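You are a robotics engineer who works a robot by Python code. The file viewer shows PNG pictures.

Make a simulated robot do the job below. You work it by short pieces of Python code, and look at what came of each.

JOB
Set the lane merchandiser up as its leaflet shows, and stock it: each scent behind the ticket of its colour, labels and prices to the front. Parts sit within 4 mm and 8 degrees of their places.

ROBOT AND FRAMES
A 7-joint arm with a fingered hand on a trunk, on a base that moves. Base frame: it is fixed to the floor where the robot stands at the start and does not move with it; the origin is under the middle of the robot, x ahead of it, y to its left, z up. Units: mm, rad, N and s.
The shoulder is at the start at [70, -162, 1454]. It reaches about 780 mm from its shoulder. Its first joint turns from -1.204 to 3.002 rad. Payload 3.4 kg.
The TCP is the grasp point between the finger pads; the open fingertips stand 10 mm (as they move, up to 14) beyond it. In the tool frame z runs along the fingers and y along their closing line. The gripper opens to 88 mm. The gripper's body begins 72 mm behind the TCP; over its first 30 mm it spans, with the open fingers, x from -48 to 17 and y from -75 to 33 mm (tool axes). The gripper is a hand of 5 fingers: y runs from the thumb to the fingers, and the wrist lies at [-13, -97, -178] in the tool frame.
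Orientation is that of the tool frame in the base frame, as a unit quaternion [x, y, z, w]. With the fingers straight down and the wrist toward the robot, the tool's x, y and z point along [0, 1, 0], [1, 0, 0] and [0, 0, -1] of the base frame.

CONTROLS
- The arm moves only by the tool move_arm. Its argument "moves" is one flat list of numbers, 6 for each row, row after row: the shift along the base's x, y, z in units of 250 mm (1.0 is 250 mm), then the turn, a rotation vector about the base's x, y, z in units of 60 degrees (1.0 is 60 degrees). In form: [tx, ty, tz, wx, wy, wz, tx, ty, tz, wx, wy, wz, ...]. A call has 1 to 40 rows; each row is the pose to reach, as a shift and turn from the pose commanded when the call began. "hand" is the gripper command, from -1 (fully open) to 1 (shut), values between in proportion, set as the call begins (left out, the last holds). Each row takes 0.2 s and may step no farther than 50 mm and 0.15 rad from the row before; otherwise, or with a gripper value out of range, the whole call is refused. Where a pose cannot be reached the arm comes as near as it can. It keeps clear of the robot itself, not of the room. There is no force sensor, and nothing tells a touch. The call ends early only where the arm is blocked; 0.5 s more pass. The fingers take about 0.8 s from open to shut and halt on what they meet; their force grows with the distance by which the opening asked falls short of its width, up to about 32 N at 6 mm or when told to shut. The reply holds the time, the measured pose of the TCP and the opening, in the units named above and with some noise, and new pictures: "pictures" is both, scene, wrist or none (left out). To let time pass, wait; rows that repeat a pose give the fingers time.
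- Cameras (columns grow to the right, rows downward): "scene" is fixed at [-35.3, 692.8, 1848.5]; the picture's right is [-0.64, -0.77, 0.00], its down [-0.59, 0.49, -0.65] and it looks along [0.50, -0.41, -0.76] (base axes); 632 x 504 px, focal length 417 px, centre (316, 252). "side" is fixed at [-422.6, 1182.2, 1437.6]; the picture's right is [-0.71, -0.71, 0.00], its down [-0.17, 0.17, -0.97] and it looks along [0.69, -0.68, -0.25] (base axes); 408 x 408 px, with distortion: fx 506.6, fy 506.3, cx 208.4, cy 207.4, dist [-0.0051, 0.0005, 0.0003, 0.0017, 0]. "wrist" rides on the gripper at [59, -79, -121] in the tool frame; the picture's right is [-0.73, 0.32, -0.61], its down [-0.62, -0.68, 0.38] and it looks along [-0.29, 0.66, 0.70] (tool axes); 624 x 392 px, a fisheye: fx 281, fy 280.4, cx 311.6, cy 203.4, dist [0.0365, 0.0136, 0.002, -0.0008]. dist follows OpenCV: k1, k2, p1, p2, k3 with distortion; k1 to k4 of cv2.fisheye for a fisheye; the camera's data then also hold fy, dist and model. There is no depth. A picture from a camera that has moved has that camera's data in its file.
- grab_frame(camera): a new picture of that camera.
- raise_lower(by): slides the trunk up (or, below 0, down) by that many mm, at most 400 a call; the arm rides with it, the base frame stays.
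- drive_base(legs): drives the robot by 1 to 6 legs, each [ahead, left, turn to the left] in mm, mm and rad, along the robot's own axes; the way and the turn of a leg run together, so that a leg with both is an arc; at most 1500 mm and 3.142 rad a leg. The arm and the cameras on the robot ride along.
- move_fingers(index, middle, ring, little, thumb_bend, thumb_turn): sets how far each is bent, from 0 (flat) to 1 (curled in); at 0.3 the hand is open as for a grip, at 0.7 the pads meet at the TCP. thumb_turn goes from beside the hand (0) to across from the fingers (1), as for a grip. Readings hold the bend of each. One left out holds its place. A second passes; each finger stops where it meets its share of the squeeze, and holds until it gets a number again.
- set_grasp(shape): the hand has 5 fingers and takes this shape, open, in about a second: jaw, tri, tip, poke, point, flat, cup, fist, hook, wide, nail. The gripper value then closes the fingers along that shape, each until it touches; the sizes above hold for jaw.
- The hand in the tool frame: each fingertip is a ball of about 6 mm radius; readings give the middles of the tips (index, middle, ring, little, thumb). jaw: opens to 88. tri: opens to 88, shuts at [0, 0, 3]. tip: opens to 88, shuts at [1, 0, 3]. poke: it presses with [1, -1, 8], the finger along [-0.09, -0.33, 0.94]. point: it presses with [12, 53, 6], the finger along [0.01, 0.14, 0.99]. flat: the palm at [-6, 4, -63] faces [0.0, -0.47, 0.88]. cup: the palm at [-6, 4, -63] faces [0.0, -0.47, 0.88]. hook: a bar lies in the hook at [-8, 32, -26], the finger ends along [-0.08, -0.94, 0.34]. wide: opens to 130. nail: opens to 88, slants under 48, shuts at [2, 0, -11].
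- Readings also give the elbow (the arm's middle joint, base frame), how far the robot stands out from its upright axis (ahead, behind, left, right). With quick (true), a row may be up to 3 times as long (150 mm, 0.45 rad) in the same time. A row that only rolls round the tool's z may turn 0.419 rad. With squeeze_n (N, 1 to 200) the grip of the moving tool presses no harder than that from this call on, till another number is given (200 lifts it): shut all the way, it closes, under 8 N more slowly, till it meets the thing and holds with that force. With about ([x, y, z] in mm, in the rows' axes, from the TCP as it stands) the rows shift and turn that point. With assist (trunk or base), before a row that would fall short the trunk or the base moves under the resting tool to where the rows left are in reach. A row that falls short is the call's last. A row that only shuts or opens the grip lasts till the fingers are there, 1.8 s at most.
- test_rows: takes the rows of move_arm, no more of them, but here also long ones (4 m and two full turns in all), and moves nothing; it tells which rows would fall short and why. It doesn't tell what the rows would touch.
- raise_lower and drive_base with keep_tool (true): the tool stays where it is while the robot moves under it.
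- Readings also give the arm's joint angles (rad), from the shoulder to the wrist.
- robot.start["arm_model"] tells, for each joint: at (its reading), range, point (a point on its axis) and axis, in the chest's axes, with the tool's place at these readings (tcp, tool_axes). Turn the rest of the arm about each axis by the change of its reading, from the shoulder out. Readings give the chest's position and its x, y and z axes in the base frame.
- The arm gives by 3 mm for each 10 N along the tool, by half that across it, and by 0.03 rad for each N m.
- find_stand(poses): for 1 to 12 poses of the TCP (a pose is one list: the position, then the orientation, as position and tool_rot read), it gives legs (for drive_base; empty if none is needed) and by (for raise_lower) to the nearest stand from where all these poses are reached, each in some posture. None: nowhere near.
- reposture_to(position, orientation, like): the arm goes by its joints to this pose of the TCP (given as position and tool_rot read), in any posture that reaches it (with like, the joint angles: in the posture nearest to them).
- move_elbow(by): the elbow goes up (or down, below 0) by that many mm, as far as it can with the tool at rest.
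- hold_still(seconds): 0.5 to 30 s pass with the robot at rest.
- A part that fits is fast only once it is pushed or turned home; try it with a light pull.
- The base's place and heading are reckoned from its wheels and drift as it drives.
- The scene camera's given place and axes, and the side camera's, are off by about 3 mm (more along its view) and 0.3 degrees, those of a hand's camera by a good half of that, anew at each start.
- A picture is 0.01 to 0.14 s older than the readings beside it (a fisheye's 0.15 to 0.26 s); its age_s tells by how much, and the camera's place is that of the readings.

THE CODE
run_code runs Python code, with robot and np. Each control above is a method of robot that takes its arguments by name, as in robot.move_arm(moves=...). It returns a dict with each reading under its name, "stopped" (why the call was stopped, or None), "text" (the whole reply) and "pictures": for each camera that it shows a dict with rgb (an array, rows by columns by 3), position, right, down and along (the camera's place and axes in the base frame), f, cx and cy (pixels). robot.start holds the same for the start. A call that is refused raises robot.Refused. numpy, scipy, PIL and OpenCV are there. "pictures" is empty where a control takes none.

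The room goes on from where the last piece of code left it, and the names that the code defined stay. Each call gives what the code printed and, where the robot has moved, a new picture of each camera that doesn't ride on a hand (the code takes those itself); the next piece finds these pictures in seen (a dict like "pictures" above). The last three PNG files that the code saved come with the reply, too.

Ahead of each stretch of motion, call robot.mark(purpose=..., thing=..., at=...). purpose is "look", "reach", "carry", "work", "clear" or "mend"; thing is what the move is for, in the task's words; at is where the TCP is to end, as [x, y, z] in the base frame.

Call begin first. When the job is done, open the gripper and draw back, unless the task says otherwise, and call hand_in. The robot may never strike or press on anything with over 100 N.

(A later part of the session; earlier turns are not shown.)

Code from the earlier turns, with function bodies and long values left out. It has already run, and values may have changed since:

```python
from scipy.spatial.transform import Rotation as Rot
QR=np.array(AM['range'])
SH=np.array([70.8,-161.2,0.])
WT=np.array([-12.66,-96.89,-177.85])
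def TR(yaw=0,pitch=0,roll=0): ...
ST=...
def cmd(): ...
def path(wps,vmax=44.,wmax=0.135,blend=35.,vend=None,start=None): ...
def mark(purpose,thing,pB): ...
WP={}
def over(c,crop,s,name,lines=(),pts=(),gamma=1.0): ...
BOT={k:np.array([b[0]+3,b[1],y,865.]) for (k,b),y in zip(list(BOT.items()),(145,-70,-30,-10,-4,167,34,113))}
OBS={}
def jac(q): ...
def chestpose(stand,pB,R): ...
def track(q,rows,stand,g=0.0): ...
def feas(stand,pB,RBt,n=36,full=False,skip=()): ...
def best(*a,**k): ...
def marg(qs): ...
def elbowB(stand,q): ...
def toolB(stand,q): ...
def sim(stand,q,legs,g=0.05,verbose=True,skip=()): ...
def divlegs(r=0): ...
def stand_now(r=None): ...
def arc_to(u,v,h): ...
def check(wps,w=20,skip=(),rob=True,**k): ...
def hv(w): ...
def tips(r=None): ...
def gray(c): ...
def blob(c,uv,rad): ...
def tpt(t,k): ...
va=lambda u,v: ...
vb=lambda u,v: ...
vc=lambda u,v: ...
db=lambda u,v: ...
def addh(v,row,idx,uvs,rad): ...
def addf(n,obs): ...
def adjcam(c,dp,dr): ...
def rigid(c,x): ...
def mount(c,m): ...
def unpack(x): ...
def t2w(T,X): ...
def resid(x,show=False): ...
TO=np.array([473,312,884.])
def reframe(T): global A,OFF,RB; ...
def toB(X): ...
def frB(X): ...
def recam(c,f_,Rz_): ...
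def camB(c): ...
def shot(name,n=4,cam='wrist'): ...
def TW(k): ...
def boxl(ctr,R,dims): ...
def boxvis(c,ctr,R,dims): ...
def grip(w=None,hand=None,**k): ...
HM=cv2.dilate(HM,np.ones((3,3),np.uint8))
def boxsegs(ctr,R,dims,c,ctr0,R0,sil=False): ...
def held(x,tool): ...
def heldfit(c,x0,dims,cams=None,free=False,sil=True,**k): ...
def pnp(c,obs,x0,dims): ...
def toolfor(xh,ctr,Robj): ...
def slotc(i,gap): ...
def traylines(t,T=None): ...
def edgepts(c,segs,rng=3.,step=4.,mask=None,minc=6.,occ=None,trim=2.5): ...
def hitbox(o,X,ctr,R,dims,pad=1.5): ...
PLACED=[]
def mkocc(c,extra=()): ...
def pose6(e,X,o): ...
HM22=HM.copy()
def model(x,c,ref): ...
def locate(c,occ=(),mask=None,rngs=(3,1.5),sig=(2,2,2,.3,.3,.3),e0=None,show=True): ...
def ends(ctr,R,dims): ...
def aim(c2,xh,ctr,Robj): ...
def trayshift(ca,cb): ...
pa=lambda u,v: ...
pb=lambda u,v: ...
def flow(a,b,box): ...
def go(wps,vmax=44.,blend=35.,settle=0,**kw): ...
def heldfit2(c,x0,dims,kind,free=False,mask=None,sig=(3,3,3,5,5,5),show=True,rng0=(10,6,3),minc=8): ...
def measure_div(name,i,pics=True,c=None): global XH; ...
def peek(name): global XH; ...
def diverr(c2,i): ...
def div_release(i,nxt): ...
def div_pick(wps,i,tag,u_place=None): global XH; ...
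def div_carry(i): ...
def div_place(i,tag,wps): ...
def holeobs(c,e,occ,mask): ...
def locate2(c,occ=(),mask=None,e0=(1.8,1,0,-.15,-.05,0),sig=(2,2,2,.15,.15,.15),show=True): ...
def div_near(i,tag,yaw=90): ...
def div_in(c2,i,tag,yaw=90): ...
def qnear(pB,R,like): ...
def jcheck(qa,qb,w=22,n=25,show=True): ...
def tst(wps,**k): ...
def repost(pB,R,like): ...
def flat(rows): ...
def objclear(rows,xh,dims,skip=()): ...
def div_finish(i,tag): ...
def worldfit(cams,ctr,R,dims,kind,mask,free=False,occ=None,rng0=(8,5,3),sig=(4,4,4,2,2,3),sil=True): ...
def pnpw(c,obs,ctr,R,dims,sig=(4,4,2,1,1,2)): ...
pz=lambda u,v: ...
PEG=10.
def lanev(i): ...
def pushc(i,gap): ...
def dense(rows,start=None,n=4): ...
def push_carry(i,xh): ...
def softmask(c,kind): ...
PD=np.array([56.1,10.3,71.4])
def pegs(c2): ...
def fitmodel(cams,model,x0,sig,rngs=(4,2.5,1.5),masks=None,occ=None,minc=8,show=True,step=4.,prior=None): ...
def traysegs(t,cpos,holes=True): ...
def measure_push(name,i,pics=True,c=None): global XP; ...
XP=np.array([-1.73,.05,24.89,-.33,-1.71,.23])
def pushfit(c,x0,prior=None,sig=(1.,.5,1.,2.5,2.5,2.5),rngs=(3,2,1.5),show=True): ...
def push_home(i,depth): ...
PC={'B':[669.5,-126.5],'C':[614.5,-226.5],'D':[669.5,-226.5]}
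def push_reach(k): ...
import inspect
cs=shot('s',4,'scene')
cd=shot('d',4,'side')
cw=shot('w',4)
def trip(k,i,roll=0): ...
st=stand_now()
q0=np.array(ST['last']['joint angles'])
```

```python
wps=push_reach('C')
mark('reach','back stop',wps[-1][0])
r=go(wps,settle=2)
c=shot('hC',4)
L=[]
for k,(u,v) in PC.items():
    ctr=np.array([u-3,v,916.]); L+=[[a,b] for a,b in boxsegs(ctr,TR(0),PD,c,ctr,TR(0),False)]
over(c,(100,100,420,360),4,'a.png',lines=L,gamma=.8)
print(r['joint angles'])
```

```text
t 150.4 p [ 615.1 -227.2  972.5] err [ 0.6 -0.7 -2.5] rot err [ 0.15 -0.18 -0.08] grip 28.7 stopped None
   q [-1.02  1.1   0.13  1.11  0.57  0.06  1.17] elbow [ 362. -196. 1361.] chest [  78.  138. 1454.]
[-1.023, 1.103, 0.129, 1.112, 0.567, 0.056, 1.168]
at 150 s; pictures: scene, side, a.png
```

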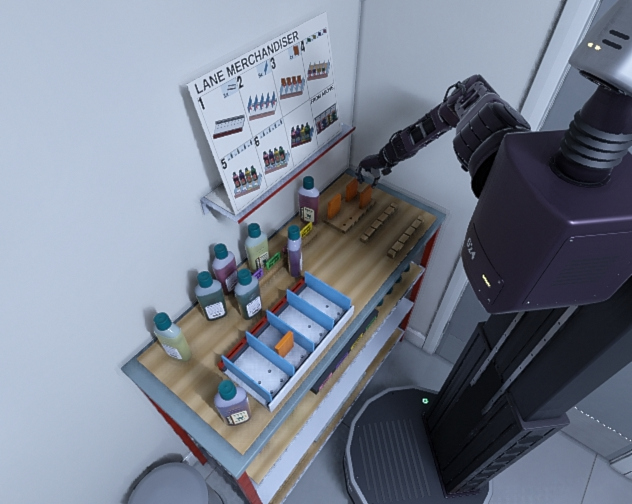

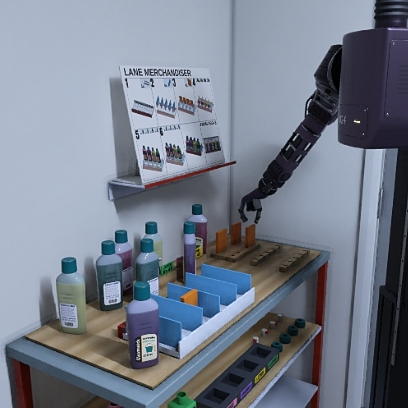

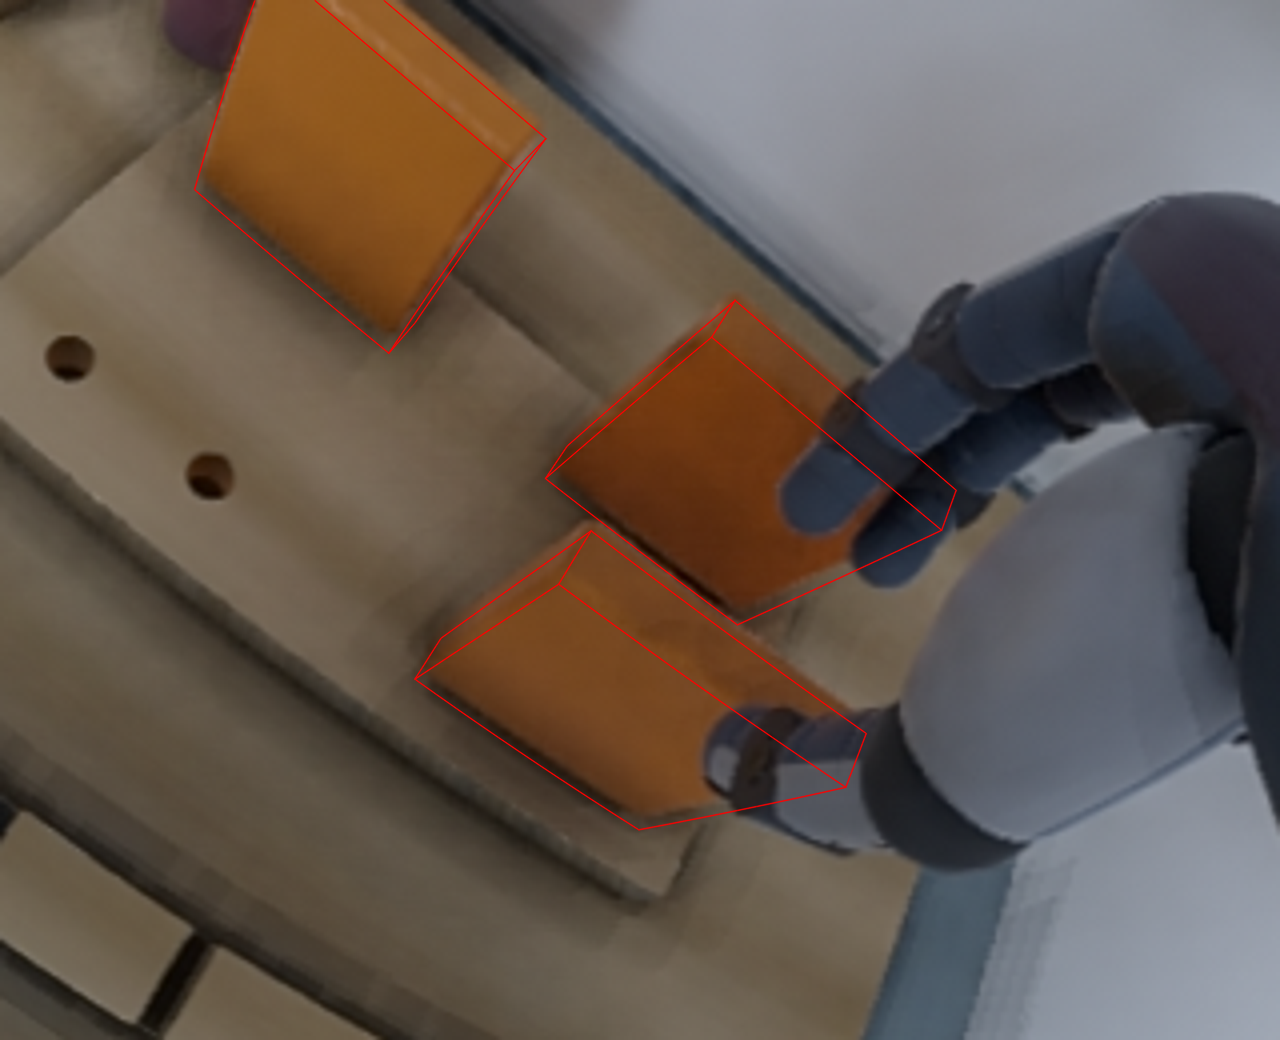

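```python
def fitstops(c,keys,show=True):
    def model(x,cc,ref):
        S=[]
        for k in keys:
            u,v=PC[k]; ctr=np.array([u,v,916.])+x[:3]; c0=np.array([u,v,916.])+ref[:3]
            S+=boxsegs(ctr,TR(0),PD,cc,c0,TR(0),True)
        return S
    x=fitmodel([softmask(c,'orange')],model,[-2,1,1],[4,4,2],rngs=(6,3),masks=[HM22],minc=40,show=show)
    x=fitmodel([c],model,x,[2,2,2],rngs=(2,1.5),masks=[HM22],step=3,show=show)
    L=model(x,c,x); over(c,(100,100,420,360),4,'a.png',lines=[[a[0],a[1]] for a in L],gamma=.8)
    return x
x=fitstops(c,'BCD'); print(x, c['tool'][0])
```

```text
   fit n [12] med|r| [0.34] sd [0.73 0.29 0.77]
   fit n [193] med|r| [0.29] sd [0.08 0.05 0.11]
[-0.49  1.03 -0.07] [ 614.07 -226.87  972.97]
at 150 s; pictures: a.png
```

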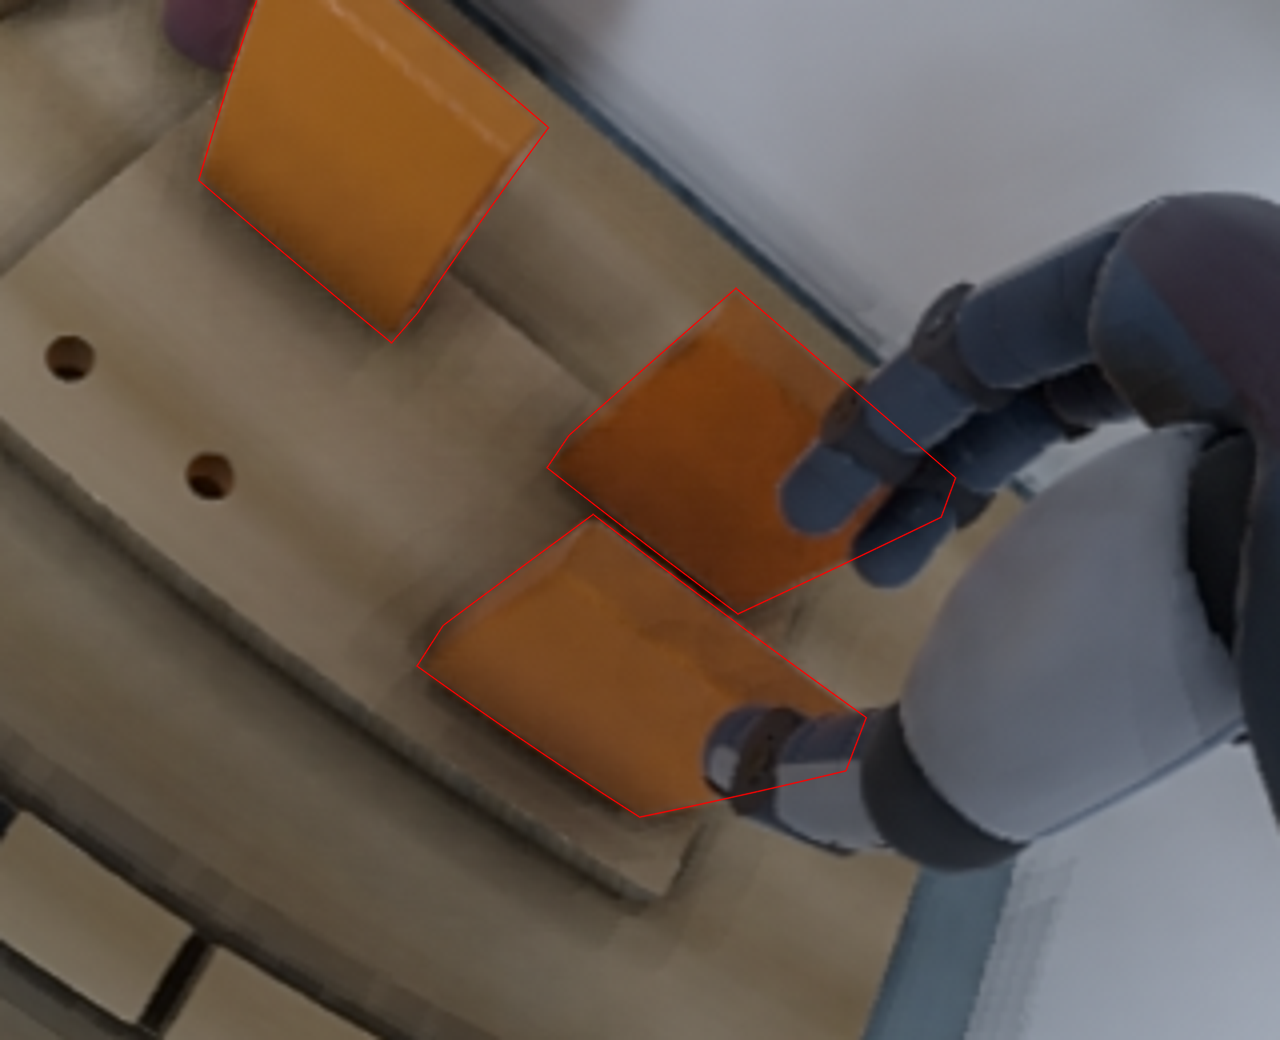

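```python
def push_pick(k,x,c):
    u,v=PC[k]; d=c['cmd'][0]-c['tool'][0]
    p=np.array([u+x[0],v+x[1]+1.7,938.5])+d*[1,1,.7]
    mark('reach','back stop',p)
    go([(p+[0,0,16],TR(0),25),(p,TR(0),14)],blend=6)
    grip(hand=1,squeeze_n=7); OBS.pop('p'+k,None)
    mark('carry','back stop',p+[0,0,42])
    go([(p+[0,0,18],None,9),(p+[0,0,42],None,20)],blend=4,settle=1)
    tips(); return p
push_pick('C',x,c)
c=shot('gC',6); XP=pushfit(c,np.array([-1.7,0.1,25,0,-1.7,0])); print(XP)
ctr,R=held(XP,c['tool'])
over(c,(180,180,370,330),6,'a.png',lines=[[a,b] for a,b in boxsegs(ctr,R,PD,c,ctr,R,False)],gamma=.8)
wps=push_carry(1,XP); check(wps,w=12,blend=12); print(objclear(dense(path(wps,blend=12)),XP+[0,0,5,0,0,0],PD+[0,0,10]))
```

```text
t 151.5 p [ 614.8 -222.3  937.9] err [ 0.4  1.1 -2.1] rot err [ 0.15 -0.18  0.01] grip 28.7 stopped None
   q [-0.78  1.07 -0.09  0.96  0.54  0.1   1.16] elbow [ 365. -179. 1327.] chest [  78.  138. 1454.]
   tips [[6.6, 8.0, 3.8], [-7.5, 8.8, 3.4], [-21.3, -5.9, -46.7], [-30.2, -7.6, -51.9], [-0.3, -12.9, 2.9]] bend [0.67, 0.67, 0.95, 0.96, 0.66, 1.0] w 5.9
t 154.4 p [ 613.3 -223.4  979.7] err [-1.2 -0.  -2.3] rot err [ 0.07 -0.09 -0.16] grip 7.0 stopped None
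   q [-1.09  1.1   0.21  1.17  0.57  0.02  1.15] elbow [ 356. -198. 1366.] chest [  78.  138. 1454.]
   tips [[7.3, 7.5, 4.5], [-7.9, 8.9, 4.0], [-20.7, -4.9, -53.8], [-30.3, -4.8, -59.4], [0.0, -12.3, 2.1]] bend [0.68, 0.67, 1.0, 1.0, 0.65, 1.0] w 7.0
   fit n [57] med|r| [0.23] sd [0.24 0.34 0.64 0.27 0.19 0.43]
[-1.97 -0.61 25.16  0.89 -0.67  2.31]
rows 17 marg -5.83 j 3 q2min 1.43 qend [ 3.21  3.03 -2.63  1.76 -3.35  1.52  4.37] hand (20.7, 'd1') arm 152
   every row is in reach
(6.6, 'd1')
at 154 s; pictures: scene, side, a.png
```

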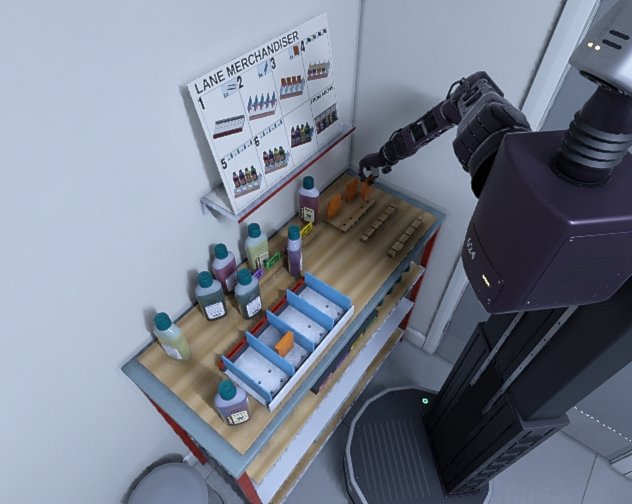

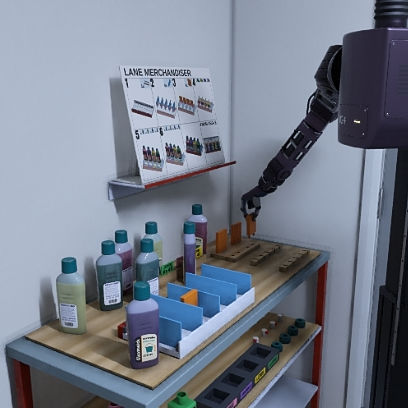

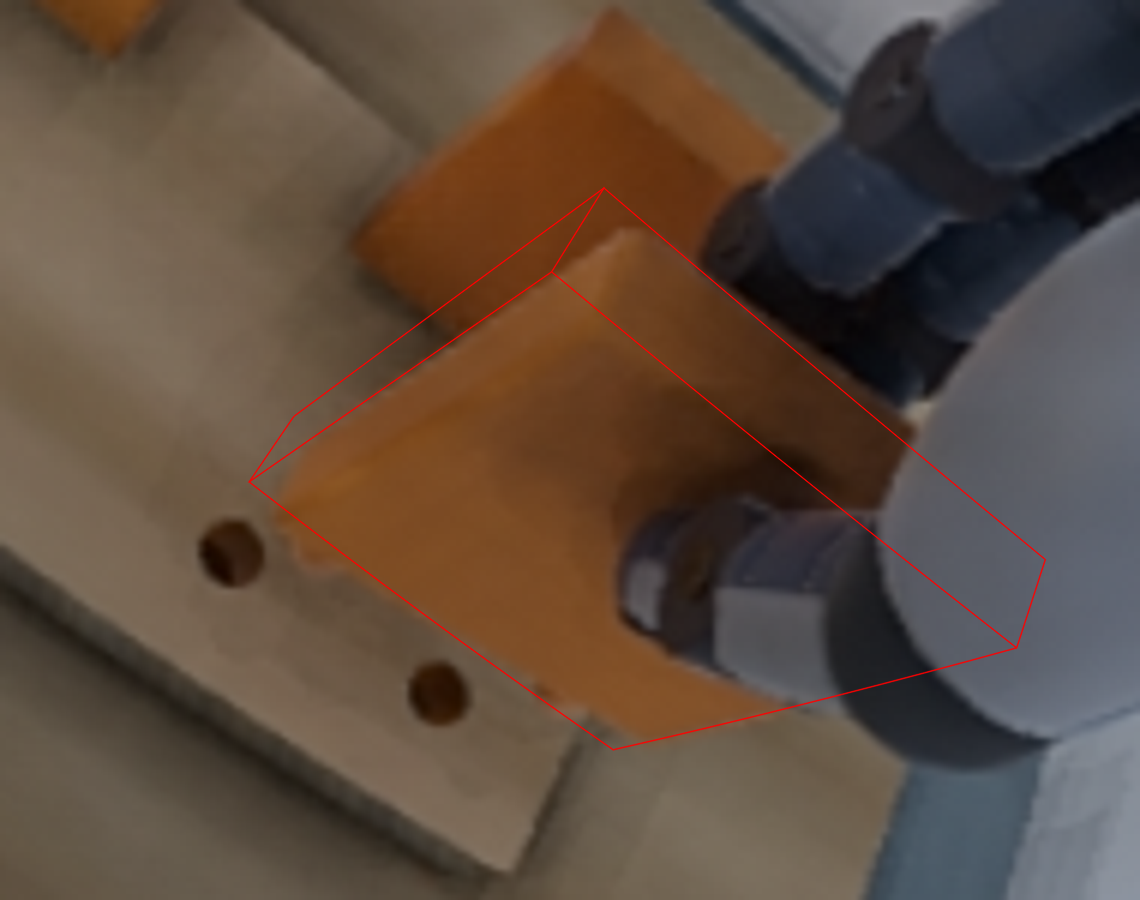

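```python
def xp0(r=None):
    t=np.array((r or ST['last'])['fingertips']); f=(t[0]+t[1])/2
    return np.array([-1.7,(f[1]+t[4][1])/2,25,0,-1,np.degrees(np.arctan2(t[0][1]-t[1][1],t[0][0]-t[1][0]))])
print(xp0())
for x0 in (xp0(),xp0()+[-2,0,0,0,0,0]):
    X_=pushfit(c,x0,rngs=(4,2.5,1.5)); print(X_)
XP=X_
ctr,R=held(XP,c['tool'])
over(c,(180,180,370,330),6,'a.png',lines=[[a,b] for a,b in boxsegs(ctr,R,PD,c,ctr,R,False)],gamma=.8)
rows=dense(path(push_carry(1,XP),blend=12),n=8); qs=track(np.array(ST['last']['joint angles']),rows,stand_now(),0.005); print(qs[::8])
```

```text
[-1.7  -2.05 25.    0.   -1.   -5.26]
   fit n [73] med|r| [0.18] sd [0.16 0.28 0.58 0.42 0.16 0.23]
[-4.39 -1.8  25.59 -1.4  -2.32 -3.85]
   fit n [80] med|r| [0.17] sd [0.15 0.28 0.78 0.59 0.31 0.23]
[-4.59 -2.1  25.46 -1.81 -1.4  -3.82]
[[ 8.79  1.81 -9.2   1.07  5.2  -0.28 -2.62]
 [ 8.43  2.04 -8.46  1.18  5.41 -0.04 -3.21]
 [ 8.27  1.95 -8.45  1.36  5.68 -0.25 -3.35]
 [ 7.03  1.7  -7.5   1.56  5.8  -0.61 -3.21]
 [ 5.74  1.71 -6.18  1.73  5.92 -0.77 -3.35]
 [ 5.17  1.57 -5.46  1.87  6.01 -0.84 -3.65]
 [ 5.4   1.35 -5.48  1.98  6.1  -0.89 -4.02]
 [ 5.59  1.15 -5.51  2.07  6.15 -0.97 -4.32]
 [ 5.74  0.94 -5.53  2.13  6.14 -1.06 -4.59]
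 [ 5.87  0.72 -5.54  2.16  6.09 -1.13 -4.84]
 [ 6.    0.5  -5.55  2.15  6.05 -1.17 -5.06]
 [ 6.11  0.29 -5.53  2.11  5.98 -1.18 -5.25]
 [ 6.17  0.12 -5.5   2.07  5.92 -1.16 -5.39]
 [ 6.24 -0.02 -5.46  2.02  5.88 -1.14 -5.5 ]
 [ 6.3  -0.12 -5.41  1.96  5.87 -1.13 -5.57]
 [ 6.33 -0.18 -5.34  1.88  5.88 -1.09 -5.58]
 [ 6.34 -0.19 -5.29  1.81  5.89 -1.04 -5.56]]
at 154 s; pictures: a.png
```

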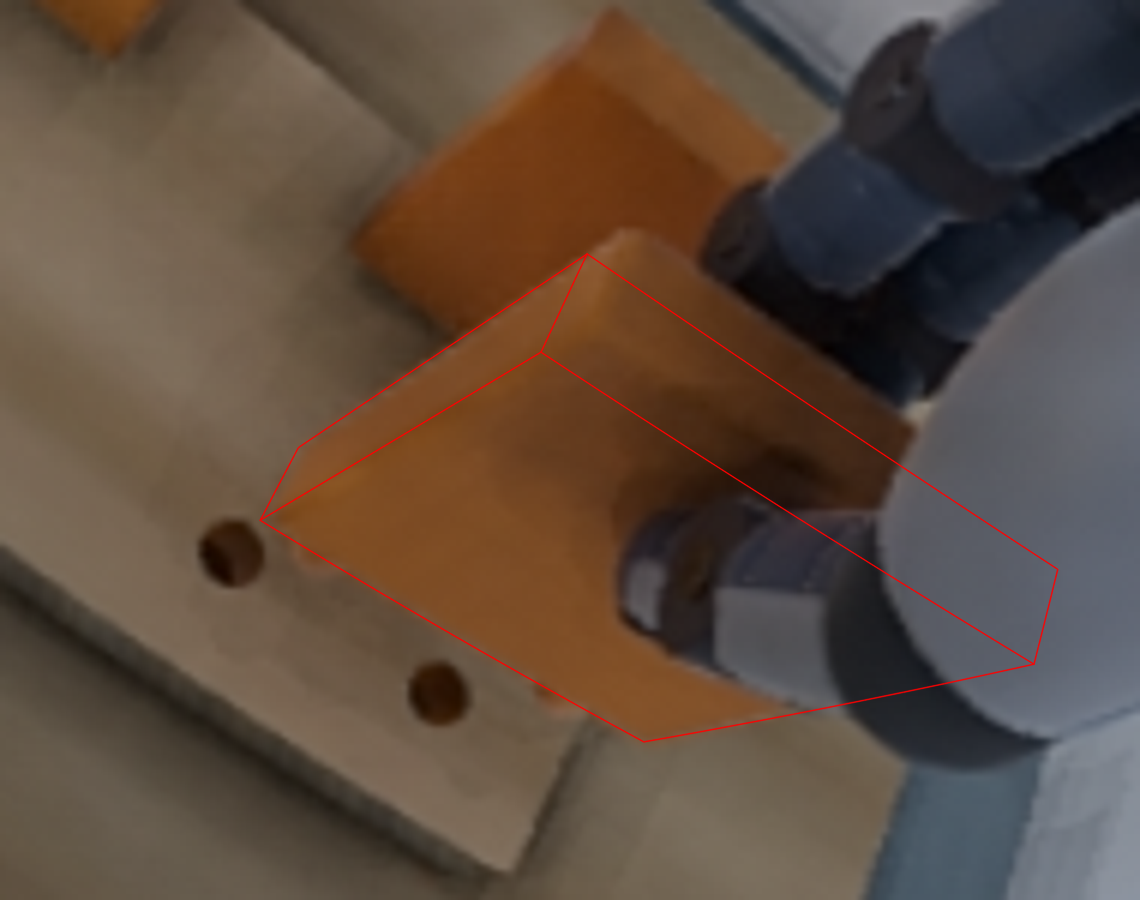

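```python
for x0 in (xp0()+[0,0,-3,0,0,0],xp0()+[-1,0,-4,0,0,0]):
    X_=pushfit(c,x0,rngs=(3,2,1.5)); print(X_)
XP=X_
ctr,R=held(XP,c['tool'])
over(c,(180,180,370,330),6,'a.png',lines=[[a,b] for a,b in boxsegs(ctr,R,PD,c,ctr,R,False)],gamma=.8)
def track(q,rows,stand,g=0.0):
    q=np.array(q,float); qs=[]; mid=QR.mean(1); h=(QR[:,1]-QR[:,0])/2
    for pB,R in rows:
        pt,Rt=chestpose(stand,pB,R)
        for it in range(14):
            J,p,Rc=jac(q); e=np.concatenate([(pt-p)/1000,Rot.from_matrix(Rt@Rc.T).as_rotvec()*.3]); J=J*np.array([1,1,1,.3,.3,.3])[:,None]
            Jp=J.T@np.linalg.inv(J@J.T+2e-4*np.eye(6)); dq=Jp@e
            if g and it<4:
                x=(q-mid)/h; dq=dq-(np.eye(7)-np.linalg.pinv(J)@J)@(g*x**3/h)
            q=q+dq*min(1,.15/max(np.abs(dq).max(),1e-9))
        qs.append(q.copy())
    return np.array(qs)
wps=push_carry(1,XP); check(wps,w=12,blend=12); print(objclear(dense(path(wps,blend=12)),XP+[0,0,5,0,0,0],PD+[0,0,10]))
```

```text
fit n [50] med|r| [0.15] sd [0.27 0.34 0.59 0.25 0.22 0.25]
[-2.33 -1.87 21.72  1.21 -2.7  -3.53]
   fit n [85] med|r| [0.13] sd [0.15 0.27 0.49 0.22 0.11 0.23]
[-4.5  -1.79 21.77  1.11  0.03 -4.8 ]
rows 18 marg 0.13 j 6 q2min 0.06 qend [ 0.05  0.06  0.73  1.71 -0.4  -1.13  1.08] hand (19.2, 'd1') arm 152
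   every row is in reach
(7.7, 'd1')
at 154 s; pictures: scene, side, a.png
```

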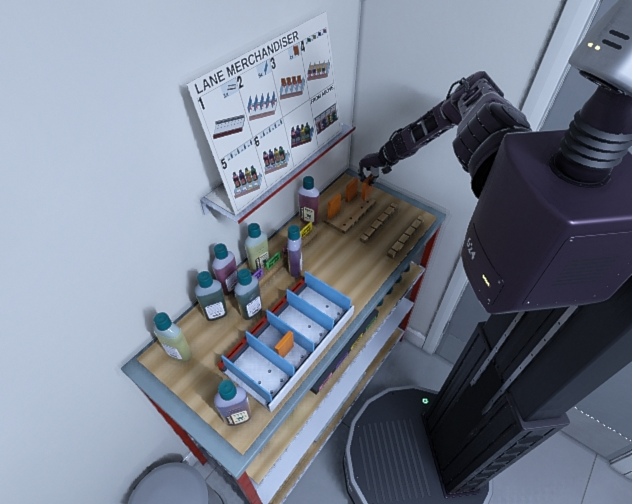

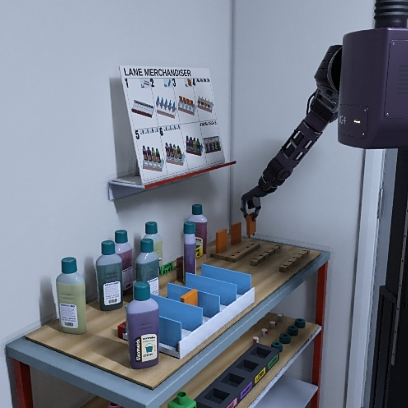

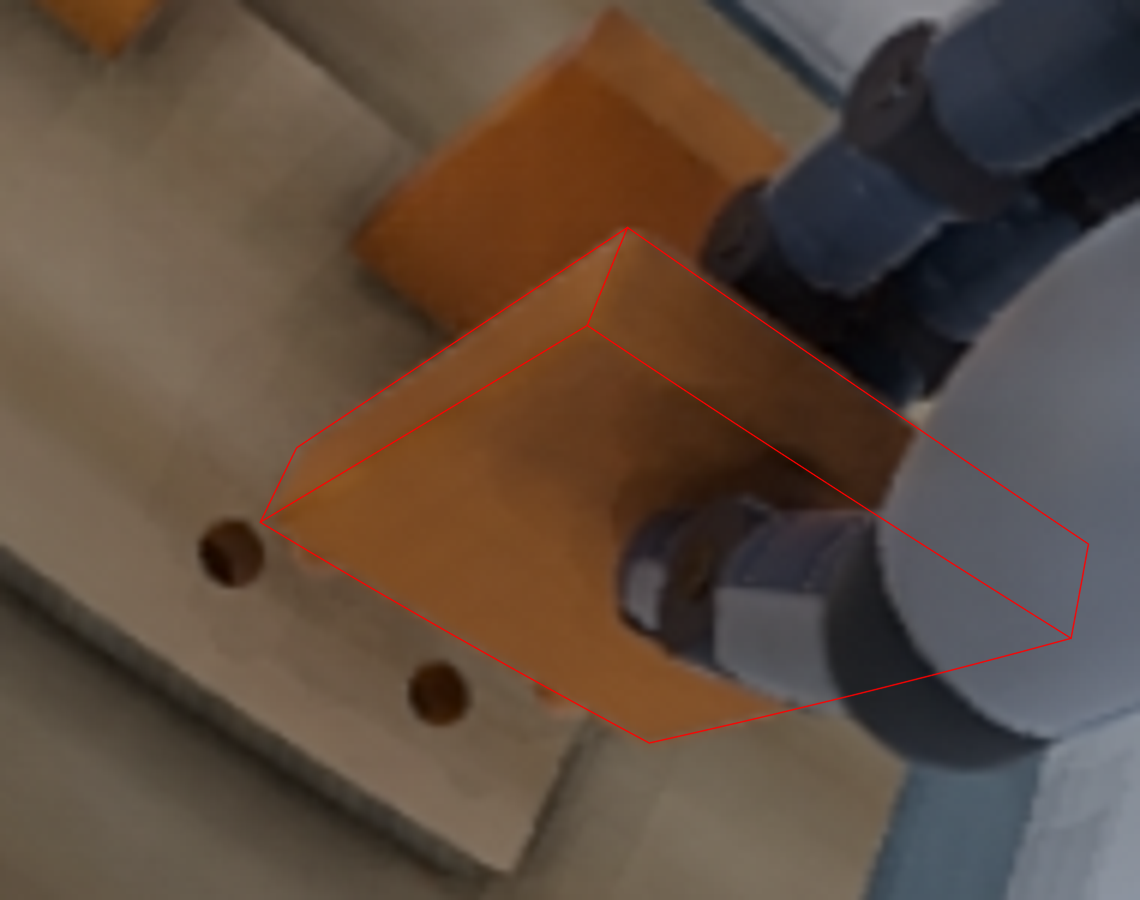

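```python
mark('carry','back stop',wps[-1][0]-[0,0,22])
r=go(wps,blend=12,settle=2); tips()
c2=measure_push('mC1',1)
```

```text
t 159.3 p [476.6 277.4 964.8] err [-0.2  0.2  0.3] rot err [ 0.1   0.12 -0.07] grip 5.6 stopped None
   q [-0.17 -0.02 -0.15  1.83 -0.61 -1.31  1.05] elbow [ 215.   65. 1145.] chest [  77.  140. 1454.]
   tips [[6.9, 6.8, 4.7], [-8.5, 8.3, 3.0], [-20.4, -4.3, -55.6], [-30.3, -4.9, -59.7], [0.2, -12.6, 3.1]] bend [0.68, 0.68, 1.0, 1.0, 0.66, 1.0] w 5.6
   fit n [81] med|r| [0.19] sd [0.17 0.25 0.47 0.17 0.14 0.2 ]
   XP [-5.03 -0.91 23.5  -0.12 -0.57 -2.68] | pegs [ 2.09  2.3  12.13] [ 3.48  2.27 11.81] lean [ 0.83 -0.54] | e [-0.13 -2.95 -0.68 -0.04 -0.13 -0.02] tool-cmd [-0.59  3.27  0.68]
at 159 s; pictures: scene, side, a.png
```

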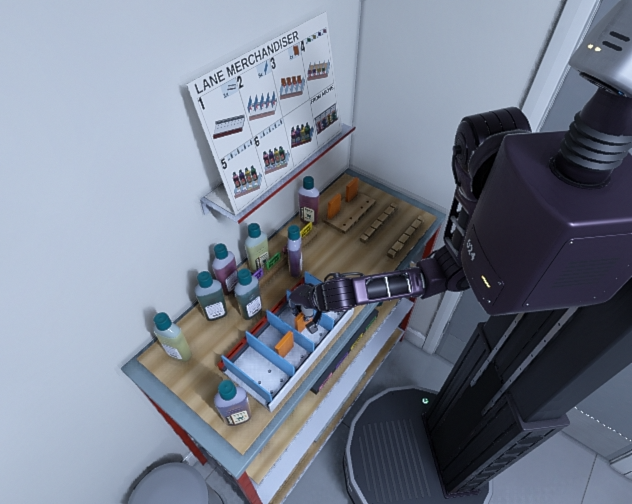

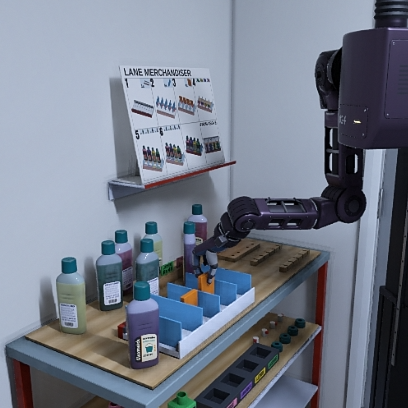

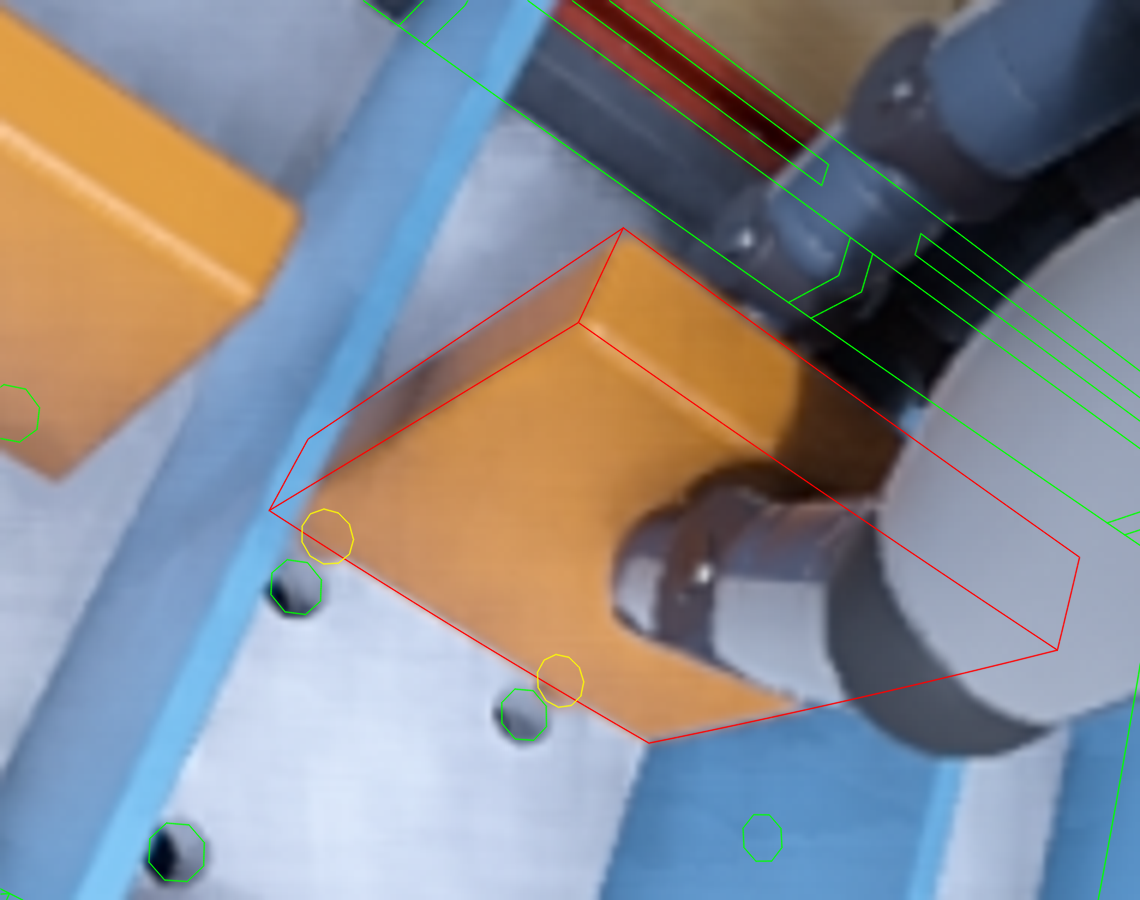

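```python
p,R=aim(c2,XP,pushc(1,PEG+4),TR(0))
go([(p,R,10)],blend=0,settle=2); tips()
c2=measure_push('mC2',1)
```

```text
t 160.3 p [474.3 275.  957.9] err [-0.5  0.7  1.3] rot err [0.08 0.1  0.09] grip 5.6 stopped None
   q [-0.18  0.   -0.15  1.82 -0.57 -1.27  1.03] elbow [ 217.   56. 1144.] chest [  77.  140. 1454.]
   tips [[6.9, 6.8, 4.7], [-8.5, 8.3, 3.0], [-20.4, -4.3, -55.6], [-30.3, -4.9, -59.7], [0.2, -12.6, 3.1]] bend [0.68, 0.68, 1.0, 1.0, 0.66, 1.0] w 5.6
   fit n [83] med|r| [0.14] sd [0.16 0.25 0.45 0.17 0.14 0.19]
   XP [-5.5  -0.27 24.64  0.22 -0.74 -2.57] | pegs [-0.88 -1.44  3.84] [-0.91 -1.44  3.69] lean [-0.28 -0.25] | e [ 1.13 -1.56 -0.97 -0.02 -0.24 -0.05] tool-cmd [-1.93  2.55  1.59]
at 160 s; pictures: scene, side, a.png
```

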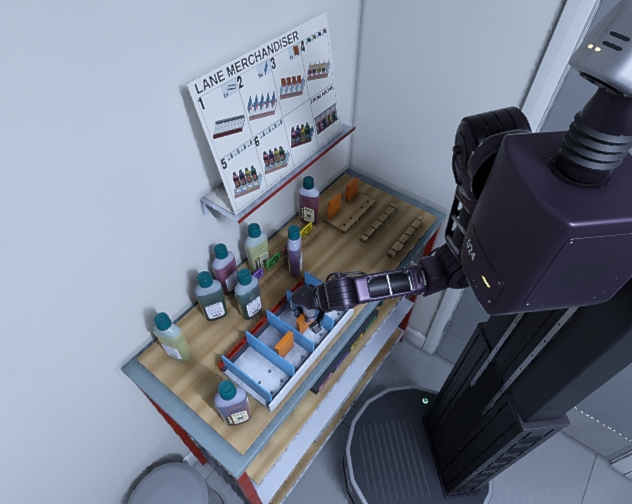

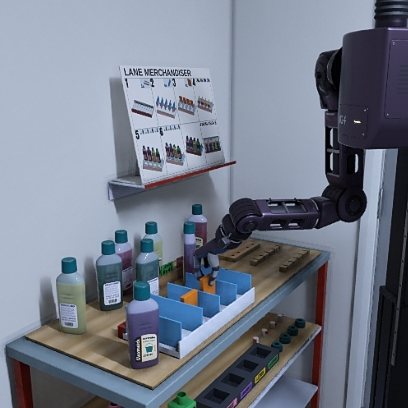

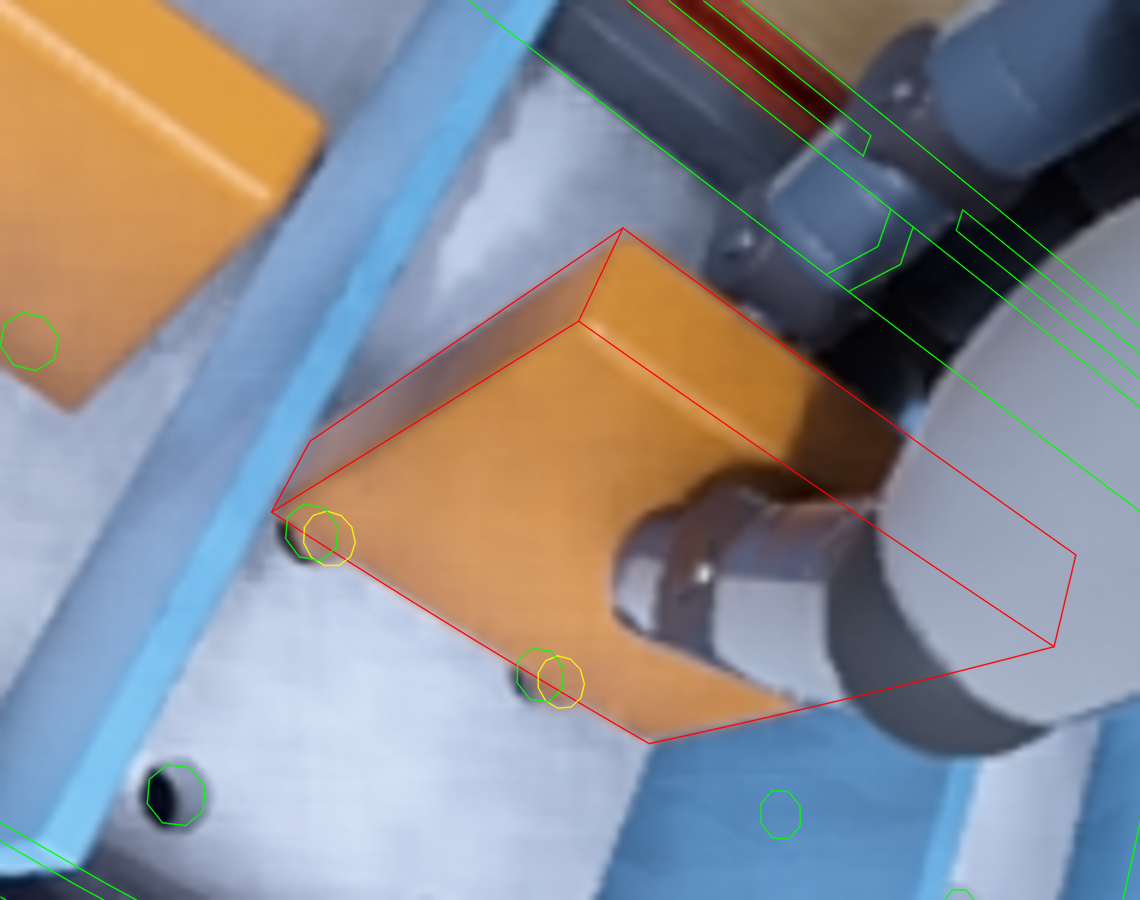

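```python
c=WP['mC2']; PD0=PD.copy()
for dims in ((56.1,10.3,71.4),(55.2,10.1,70.2),(54.5,10,69.5)):
    PD=np.array(dims); X_=np.array([-4.5,-1.8,22,0,0,-3])
    for _ in range(3): X_=pushfit(c,X_,show=False)
    XP=X_; c2=measure_push('t',1,pics=False,c=c)
for k in WP:
    if k.startswith(('pA','p1','mA','g')) : print(k,WP[k].get('last',{}).get('fingertips'))
print(list(WP)[-25:])
```

```text
   fit n [83] med|r| [0.15] sd [0.16 0.24 0.45 0.17 0.13 0.19]
   XP [-5.89  0.39 25.76  0.54 -0.9  -2.36] | pegs [-0.57 -1.98  2.78] [-0.47 -1.99  2.52] lean [-0.6  -0.41] | e [ 1.13 -1.56 -0.97 -0.02 -0.24 -0.05] tool-cmd [-1.93  2.55  1.59]
   fit n [83] med|r| [0.13] sd [0.16 0.24 0.45 0.17 0.13 0.19]
   XP [-4.94 -0.78 23.62  0.65 -0.95 -2.33] | pegs [-1.78 -1.03  5.54] [-1.67 -1.03  5.26] lean [-0.72 -0.45] | e [ 1.13 -1.56 -0.97 -0.02 -0.24 -0.05] tool-cmd [-1.93  2.55  1.59]
   fit n [84] med|r| [0.15] sd [0.16 0.24 0.45 0.17 0.13 0.2 ]
   XP [-4.2  -1.7  21.99  0.53 -0.98 -2.24] | pegs [-2.6  -0.28  7.54] [-2.43 -0.29  7.23] lean [-0.6  -0.49] | e [ 1.13 -1.56 -0.97 -0.02 -0.24 -0.05] tool-cmd [-1.93  2.55  1.59]
g1 [[9.1, 3.1, 3.5], [-9.7, 3.9, 2.3], [-21.3, -7.0, -51.8], [-30.1, -5.8, -57.2], [-0.3, -6.0, 2.5]]
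p1 [[6.5, 1.4, 2.3], [-9.7, 3.9, 2.3], [-20.0, -3.3, -55.5], [-31.5, -4.2, -58.5], [-2.1, -5.6, 1.8]]
p1s [[6.5, 1.4, 2.3], [-9.7, 3.9, 2.3], [-20.0, -3.3, -55.5], [-31.5, -4.2, -58.5], [-2.1, -5.6, 1.8]]
p1d [[6.5, 1.4, 2.3], [-9.7, 3.9, 2.3], [-20.0, -3.3, -55.5], [-31.5, -4.2, -58.5], [-2.1, -5.6, 1.8]]
p1L [[6.5, 1.4, 2.3], [-9.7, 3.9, 2.3], [-20.0, -3.3, -55.5], [-31.5, -4.2, -58.5], [-2.1, -5.6, 1.8]]
p10 [[7.2, 3.4, 4.1], [-7.3, 4.5, 3.3], [-20.0, -3.3, -55.5], [-31.5, -4.2, -58.5], [0.1, -8.6, 2.3]]
p10L [[7.2, 3.4, 4.1], [-7.3, 4.5, 3.3], [-20.0, -3.3, -55.5], [-31.5, -4.2, -58.5], [0.1, -8.6, 2.3]]
p11 [[7.2, 3.4, 4.1], [-7.3, 4.5, 3.3], [-20.0, -3.3, -55.5], [-31.5, -4.2, -58.5], [0.1, -8.6, 2.3]]
p11L [[7.2, 3.4, 4.1], [-7.3, 4.5, 3.3], [-20.0, -3.3, -55.5], [-31.5, -4.2, -58.5], [0.1, -8.6, 2.3]]
p12 [[7.2, 3.4, 4.1], [-7.3, 4.5, 3.3], [-20.0, -3.3, -55.5], [-31.5, -4.2, -58.5], [0.1, -8.6, 2.3]]
p12L [[7.2, 3.4, 4.1], [-7.3, 4.5, 3.3], [-20.0, -3.3, -55.5], [-31.5, -4.2, -58.5], [0.1, -8.6, 2.3]]
gC [[7.3, 7.5, 4.5], [-7.9, 8.9, 4.0], [-20.7, -4.9, -53.8], [-30.3, -4.8, -59.4], [0.0, -12.3, 2.1]]
['d4ic', 'd4icL', 'd4j', 'd4jL', 'pa1', 'pa2', 'pa2d', 'pa3', 'pa3s', 'pa3d', 'pa3L', 'pa4', 'pa4L', 'pa5', 'pa5L', 's', 'd', 'w', 'hC', 'gC', 'mC1', 'mC1L', 'mC2', 'mC2L', 'tL']
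at 160 s; pictures: none, as the robot has not moved
```

```python
PD=PD0.copy()
cw2=locate2(WP['w'],[],mask=HM22,e0=(1,-1,-.5,-.15,-.05,0),show=False); print(cw2['e'])
cams=[cw2,WP['mC1L'],WP['mC2L']]
DIVB=[b for b in PLACED if b[2][1]<6]
def model(x,cc,ref):
    f=lambda x:(np.array([TO[0]+x[0],lanev(2)+x[1],884+x[4]/2]),np.array([x[2],x[3],x[4]]))
    a,d=f(x); a0,d0=f(ref); return boxsegs(a,TR(0),d,cc,a0,TR(0),False)
x=fitmodel(cams,model,[0,0,55.5,10,70.5],[.4,.4,2,1,2],rngs=(2.5,1.5,1.5),masks=[HM22,HM,HM],step=2.5,occ=lambda cc,X:any(hitbox(cc['position'],X,*b,pad=2) for b in DIVB))
print(x)
for cc,n in zip(cams[:2],'ab'):
    over(cc,(120,150,370,330),5,n+'.png',lines=[[a[0],a[1]] for a in model(x,cc,x)],gamma=.8)
for k in ('pa3','pa4','pa5'): print(k,WP[k].get('last',{}).get('fingertips'))
```

```text
[ 0.43 -3.13 -1.71 -0.01 -0.1  -0.11]
   fit n [61, 171, 168] med|r| [0.43, 0.24, 0.25] sd [0.04 0.03 0.05 0.05 0.09]
[-0.32  0.34 55.33  9.47 71.59]
pa3 [[6.8, 8.1, 3.4], [-8.3, 9.4, 2.7], [-20.6, -3.8, -54.7], [-30.4, -3.9, -59.9], [0.1, -12.0, 1.2]]
pa4 [[7.6, 8.4, 2.4], [-6.7, 8.8, 3.2], [-20.6, -3.8, -54.7], [-30.4, -3.9, -59.9], [0.1, -12.0, 1.2]]
pa5 [[7.6, 8.4, 2.4], [-7.0, 9.4, 2.2], [-20.6, -3.8, -54.7], [-30.4, -3.9, -59.9], [0.1, -12.0, 1.2]]
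at 160 s; pictures: a.png, b.png
```

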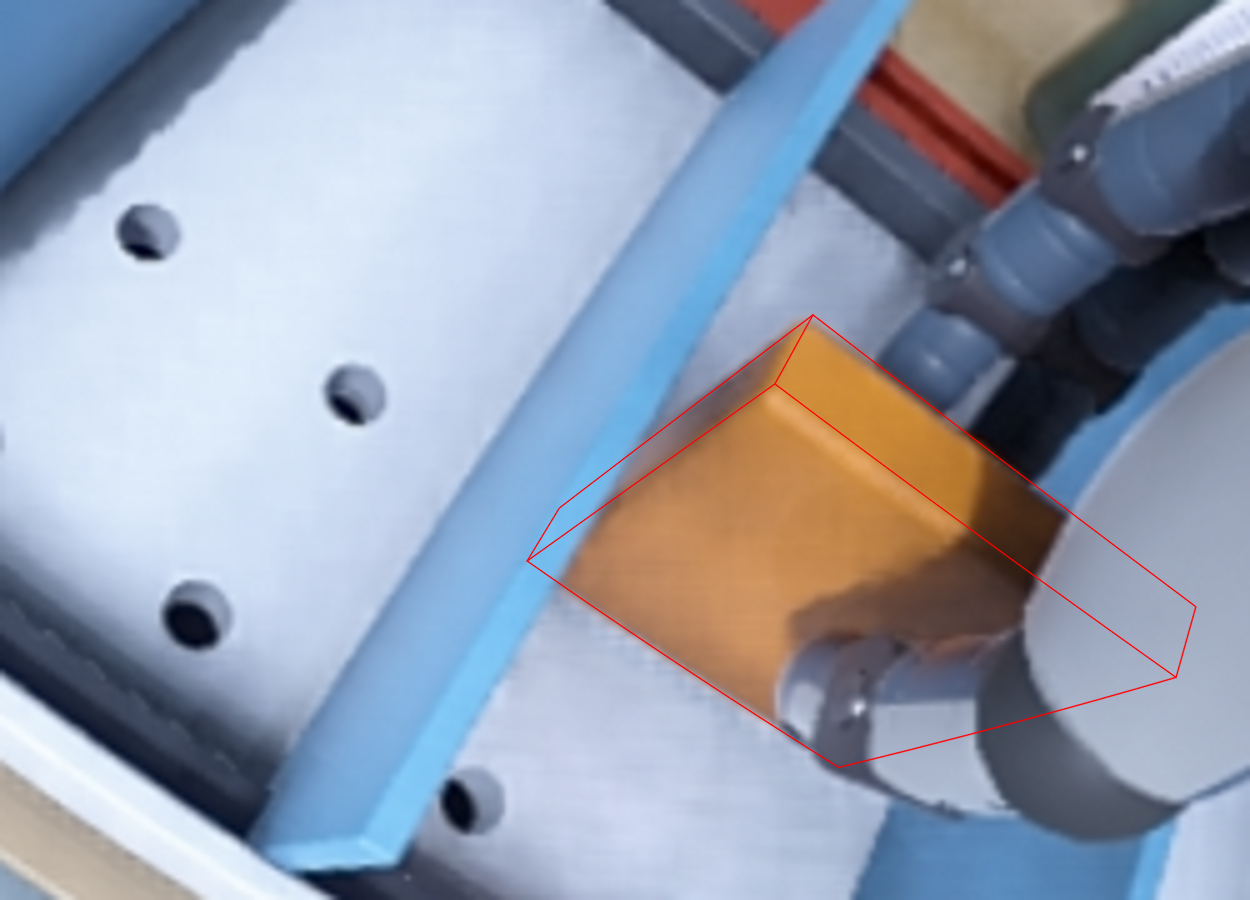

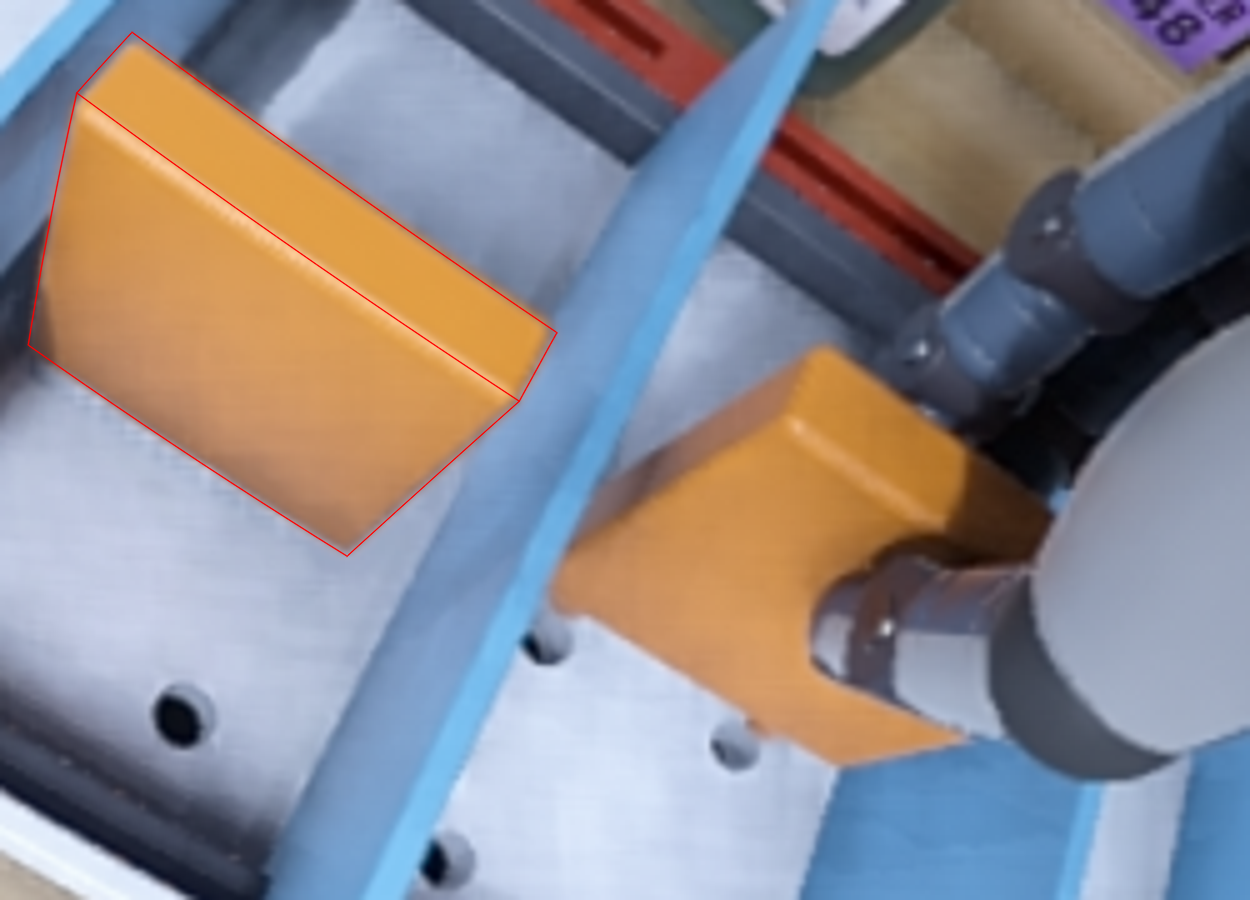

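```python
PD=np.array([55.4,10.1,71.0]); XP=np.array([-4.94,-0.78,23.6,.5,-.9,-2.4])
p,R=cmd(); p=p+[1.3,1.3,0]
mark('work','back stop',p-[0,0,14])
go([(p-[0,0,1.5],R,3),(p-[0,0,10],R,4)],blend=0,settle=2); tips()
c2=measure_push('mC3',1)
```

```text
t 161.3 p [475.6 276.5 947.6] err [-0.5  0.8  1. ] rot err [0.08 0.1  0.09] grip 5.6 stopped None
   q [-0.17  0.   -0.15  1.78 -0.57 -1.24  1.05] elbow [ 219.   60. 1146.] chest [  77.  140. 1454.]
   tips [[6.9, 6.8, 4.7], [-8.5, 8.3, 3.0], [-20.4, -4.3, -55.6], [-30.3, -4.9, -59.7], [0.2, -12.6, 3.1]] bend [0.68, 0.68, 1.0, 1.0, 0.66, 1.0] w 5.6
   fit n [66] med|r| [0.13] sd [0.22 0.29 0.5  0.22 0.19 0.22]
   XP [-5.49 -0.9  23.59  0.67 -1.92 -2.3 ] | pegs [ 0.86 -0.62 -4.38] [ 1.02 -0.63 -5.24] lean [-0.64 -1.36] | e [ 0.95 -0.75 -0.93 -0.01 -0.06 -0.12] tool-cmd [-0.53  2.9   1.75]
at 161 s; pictures: scene, side, a.png
```

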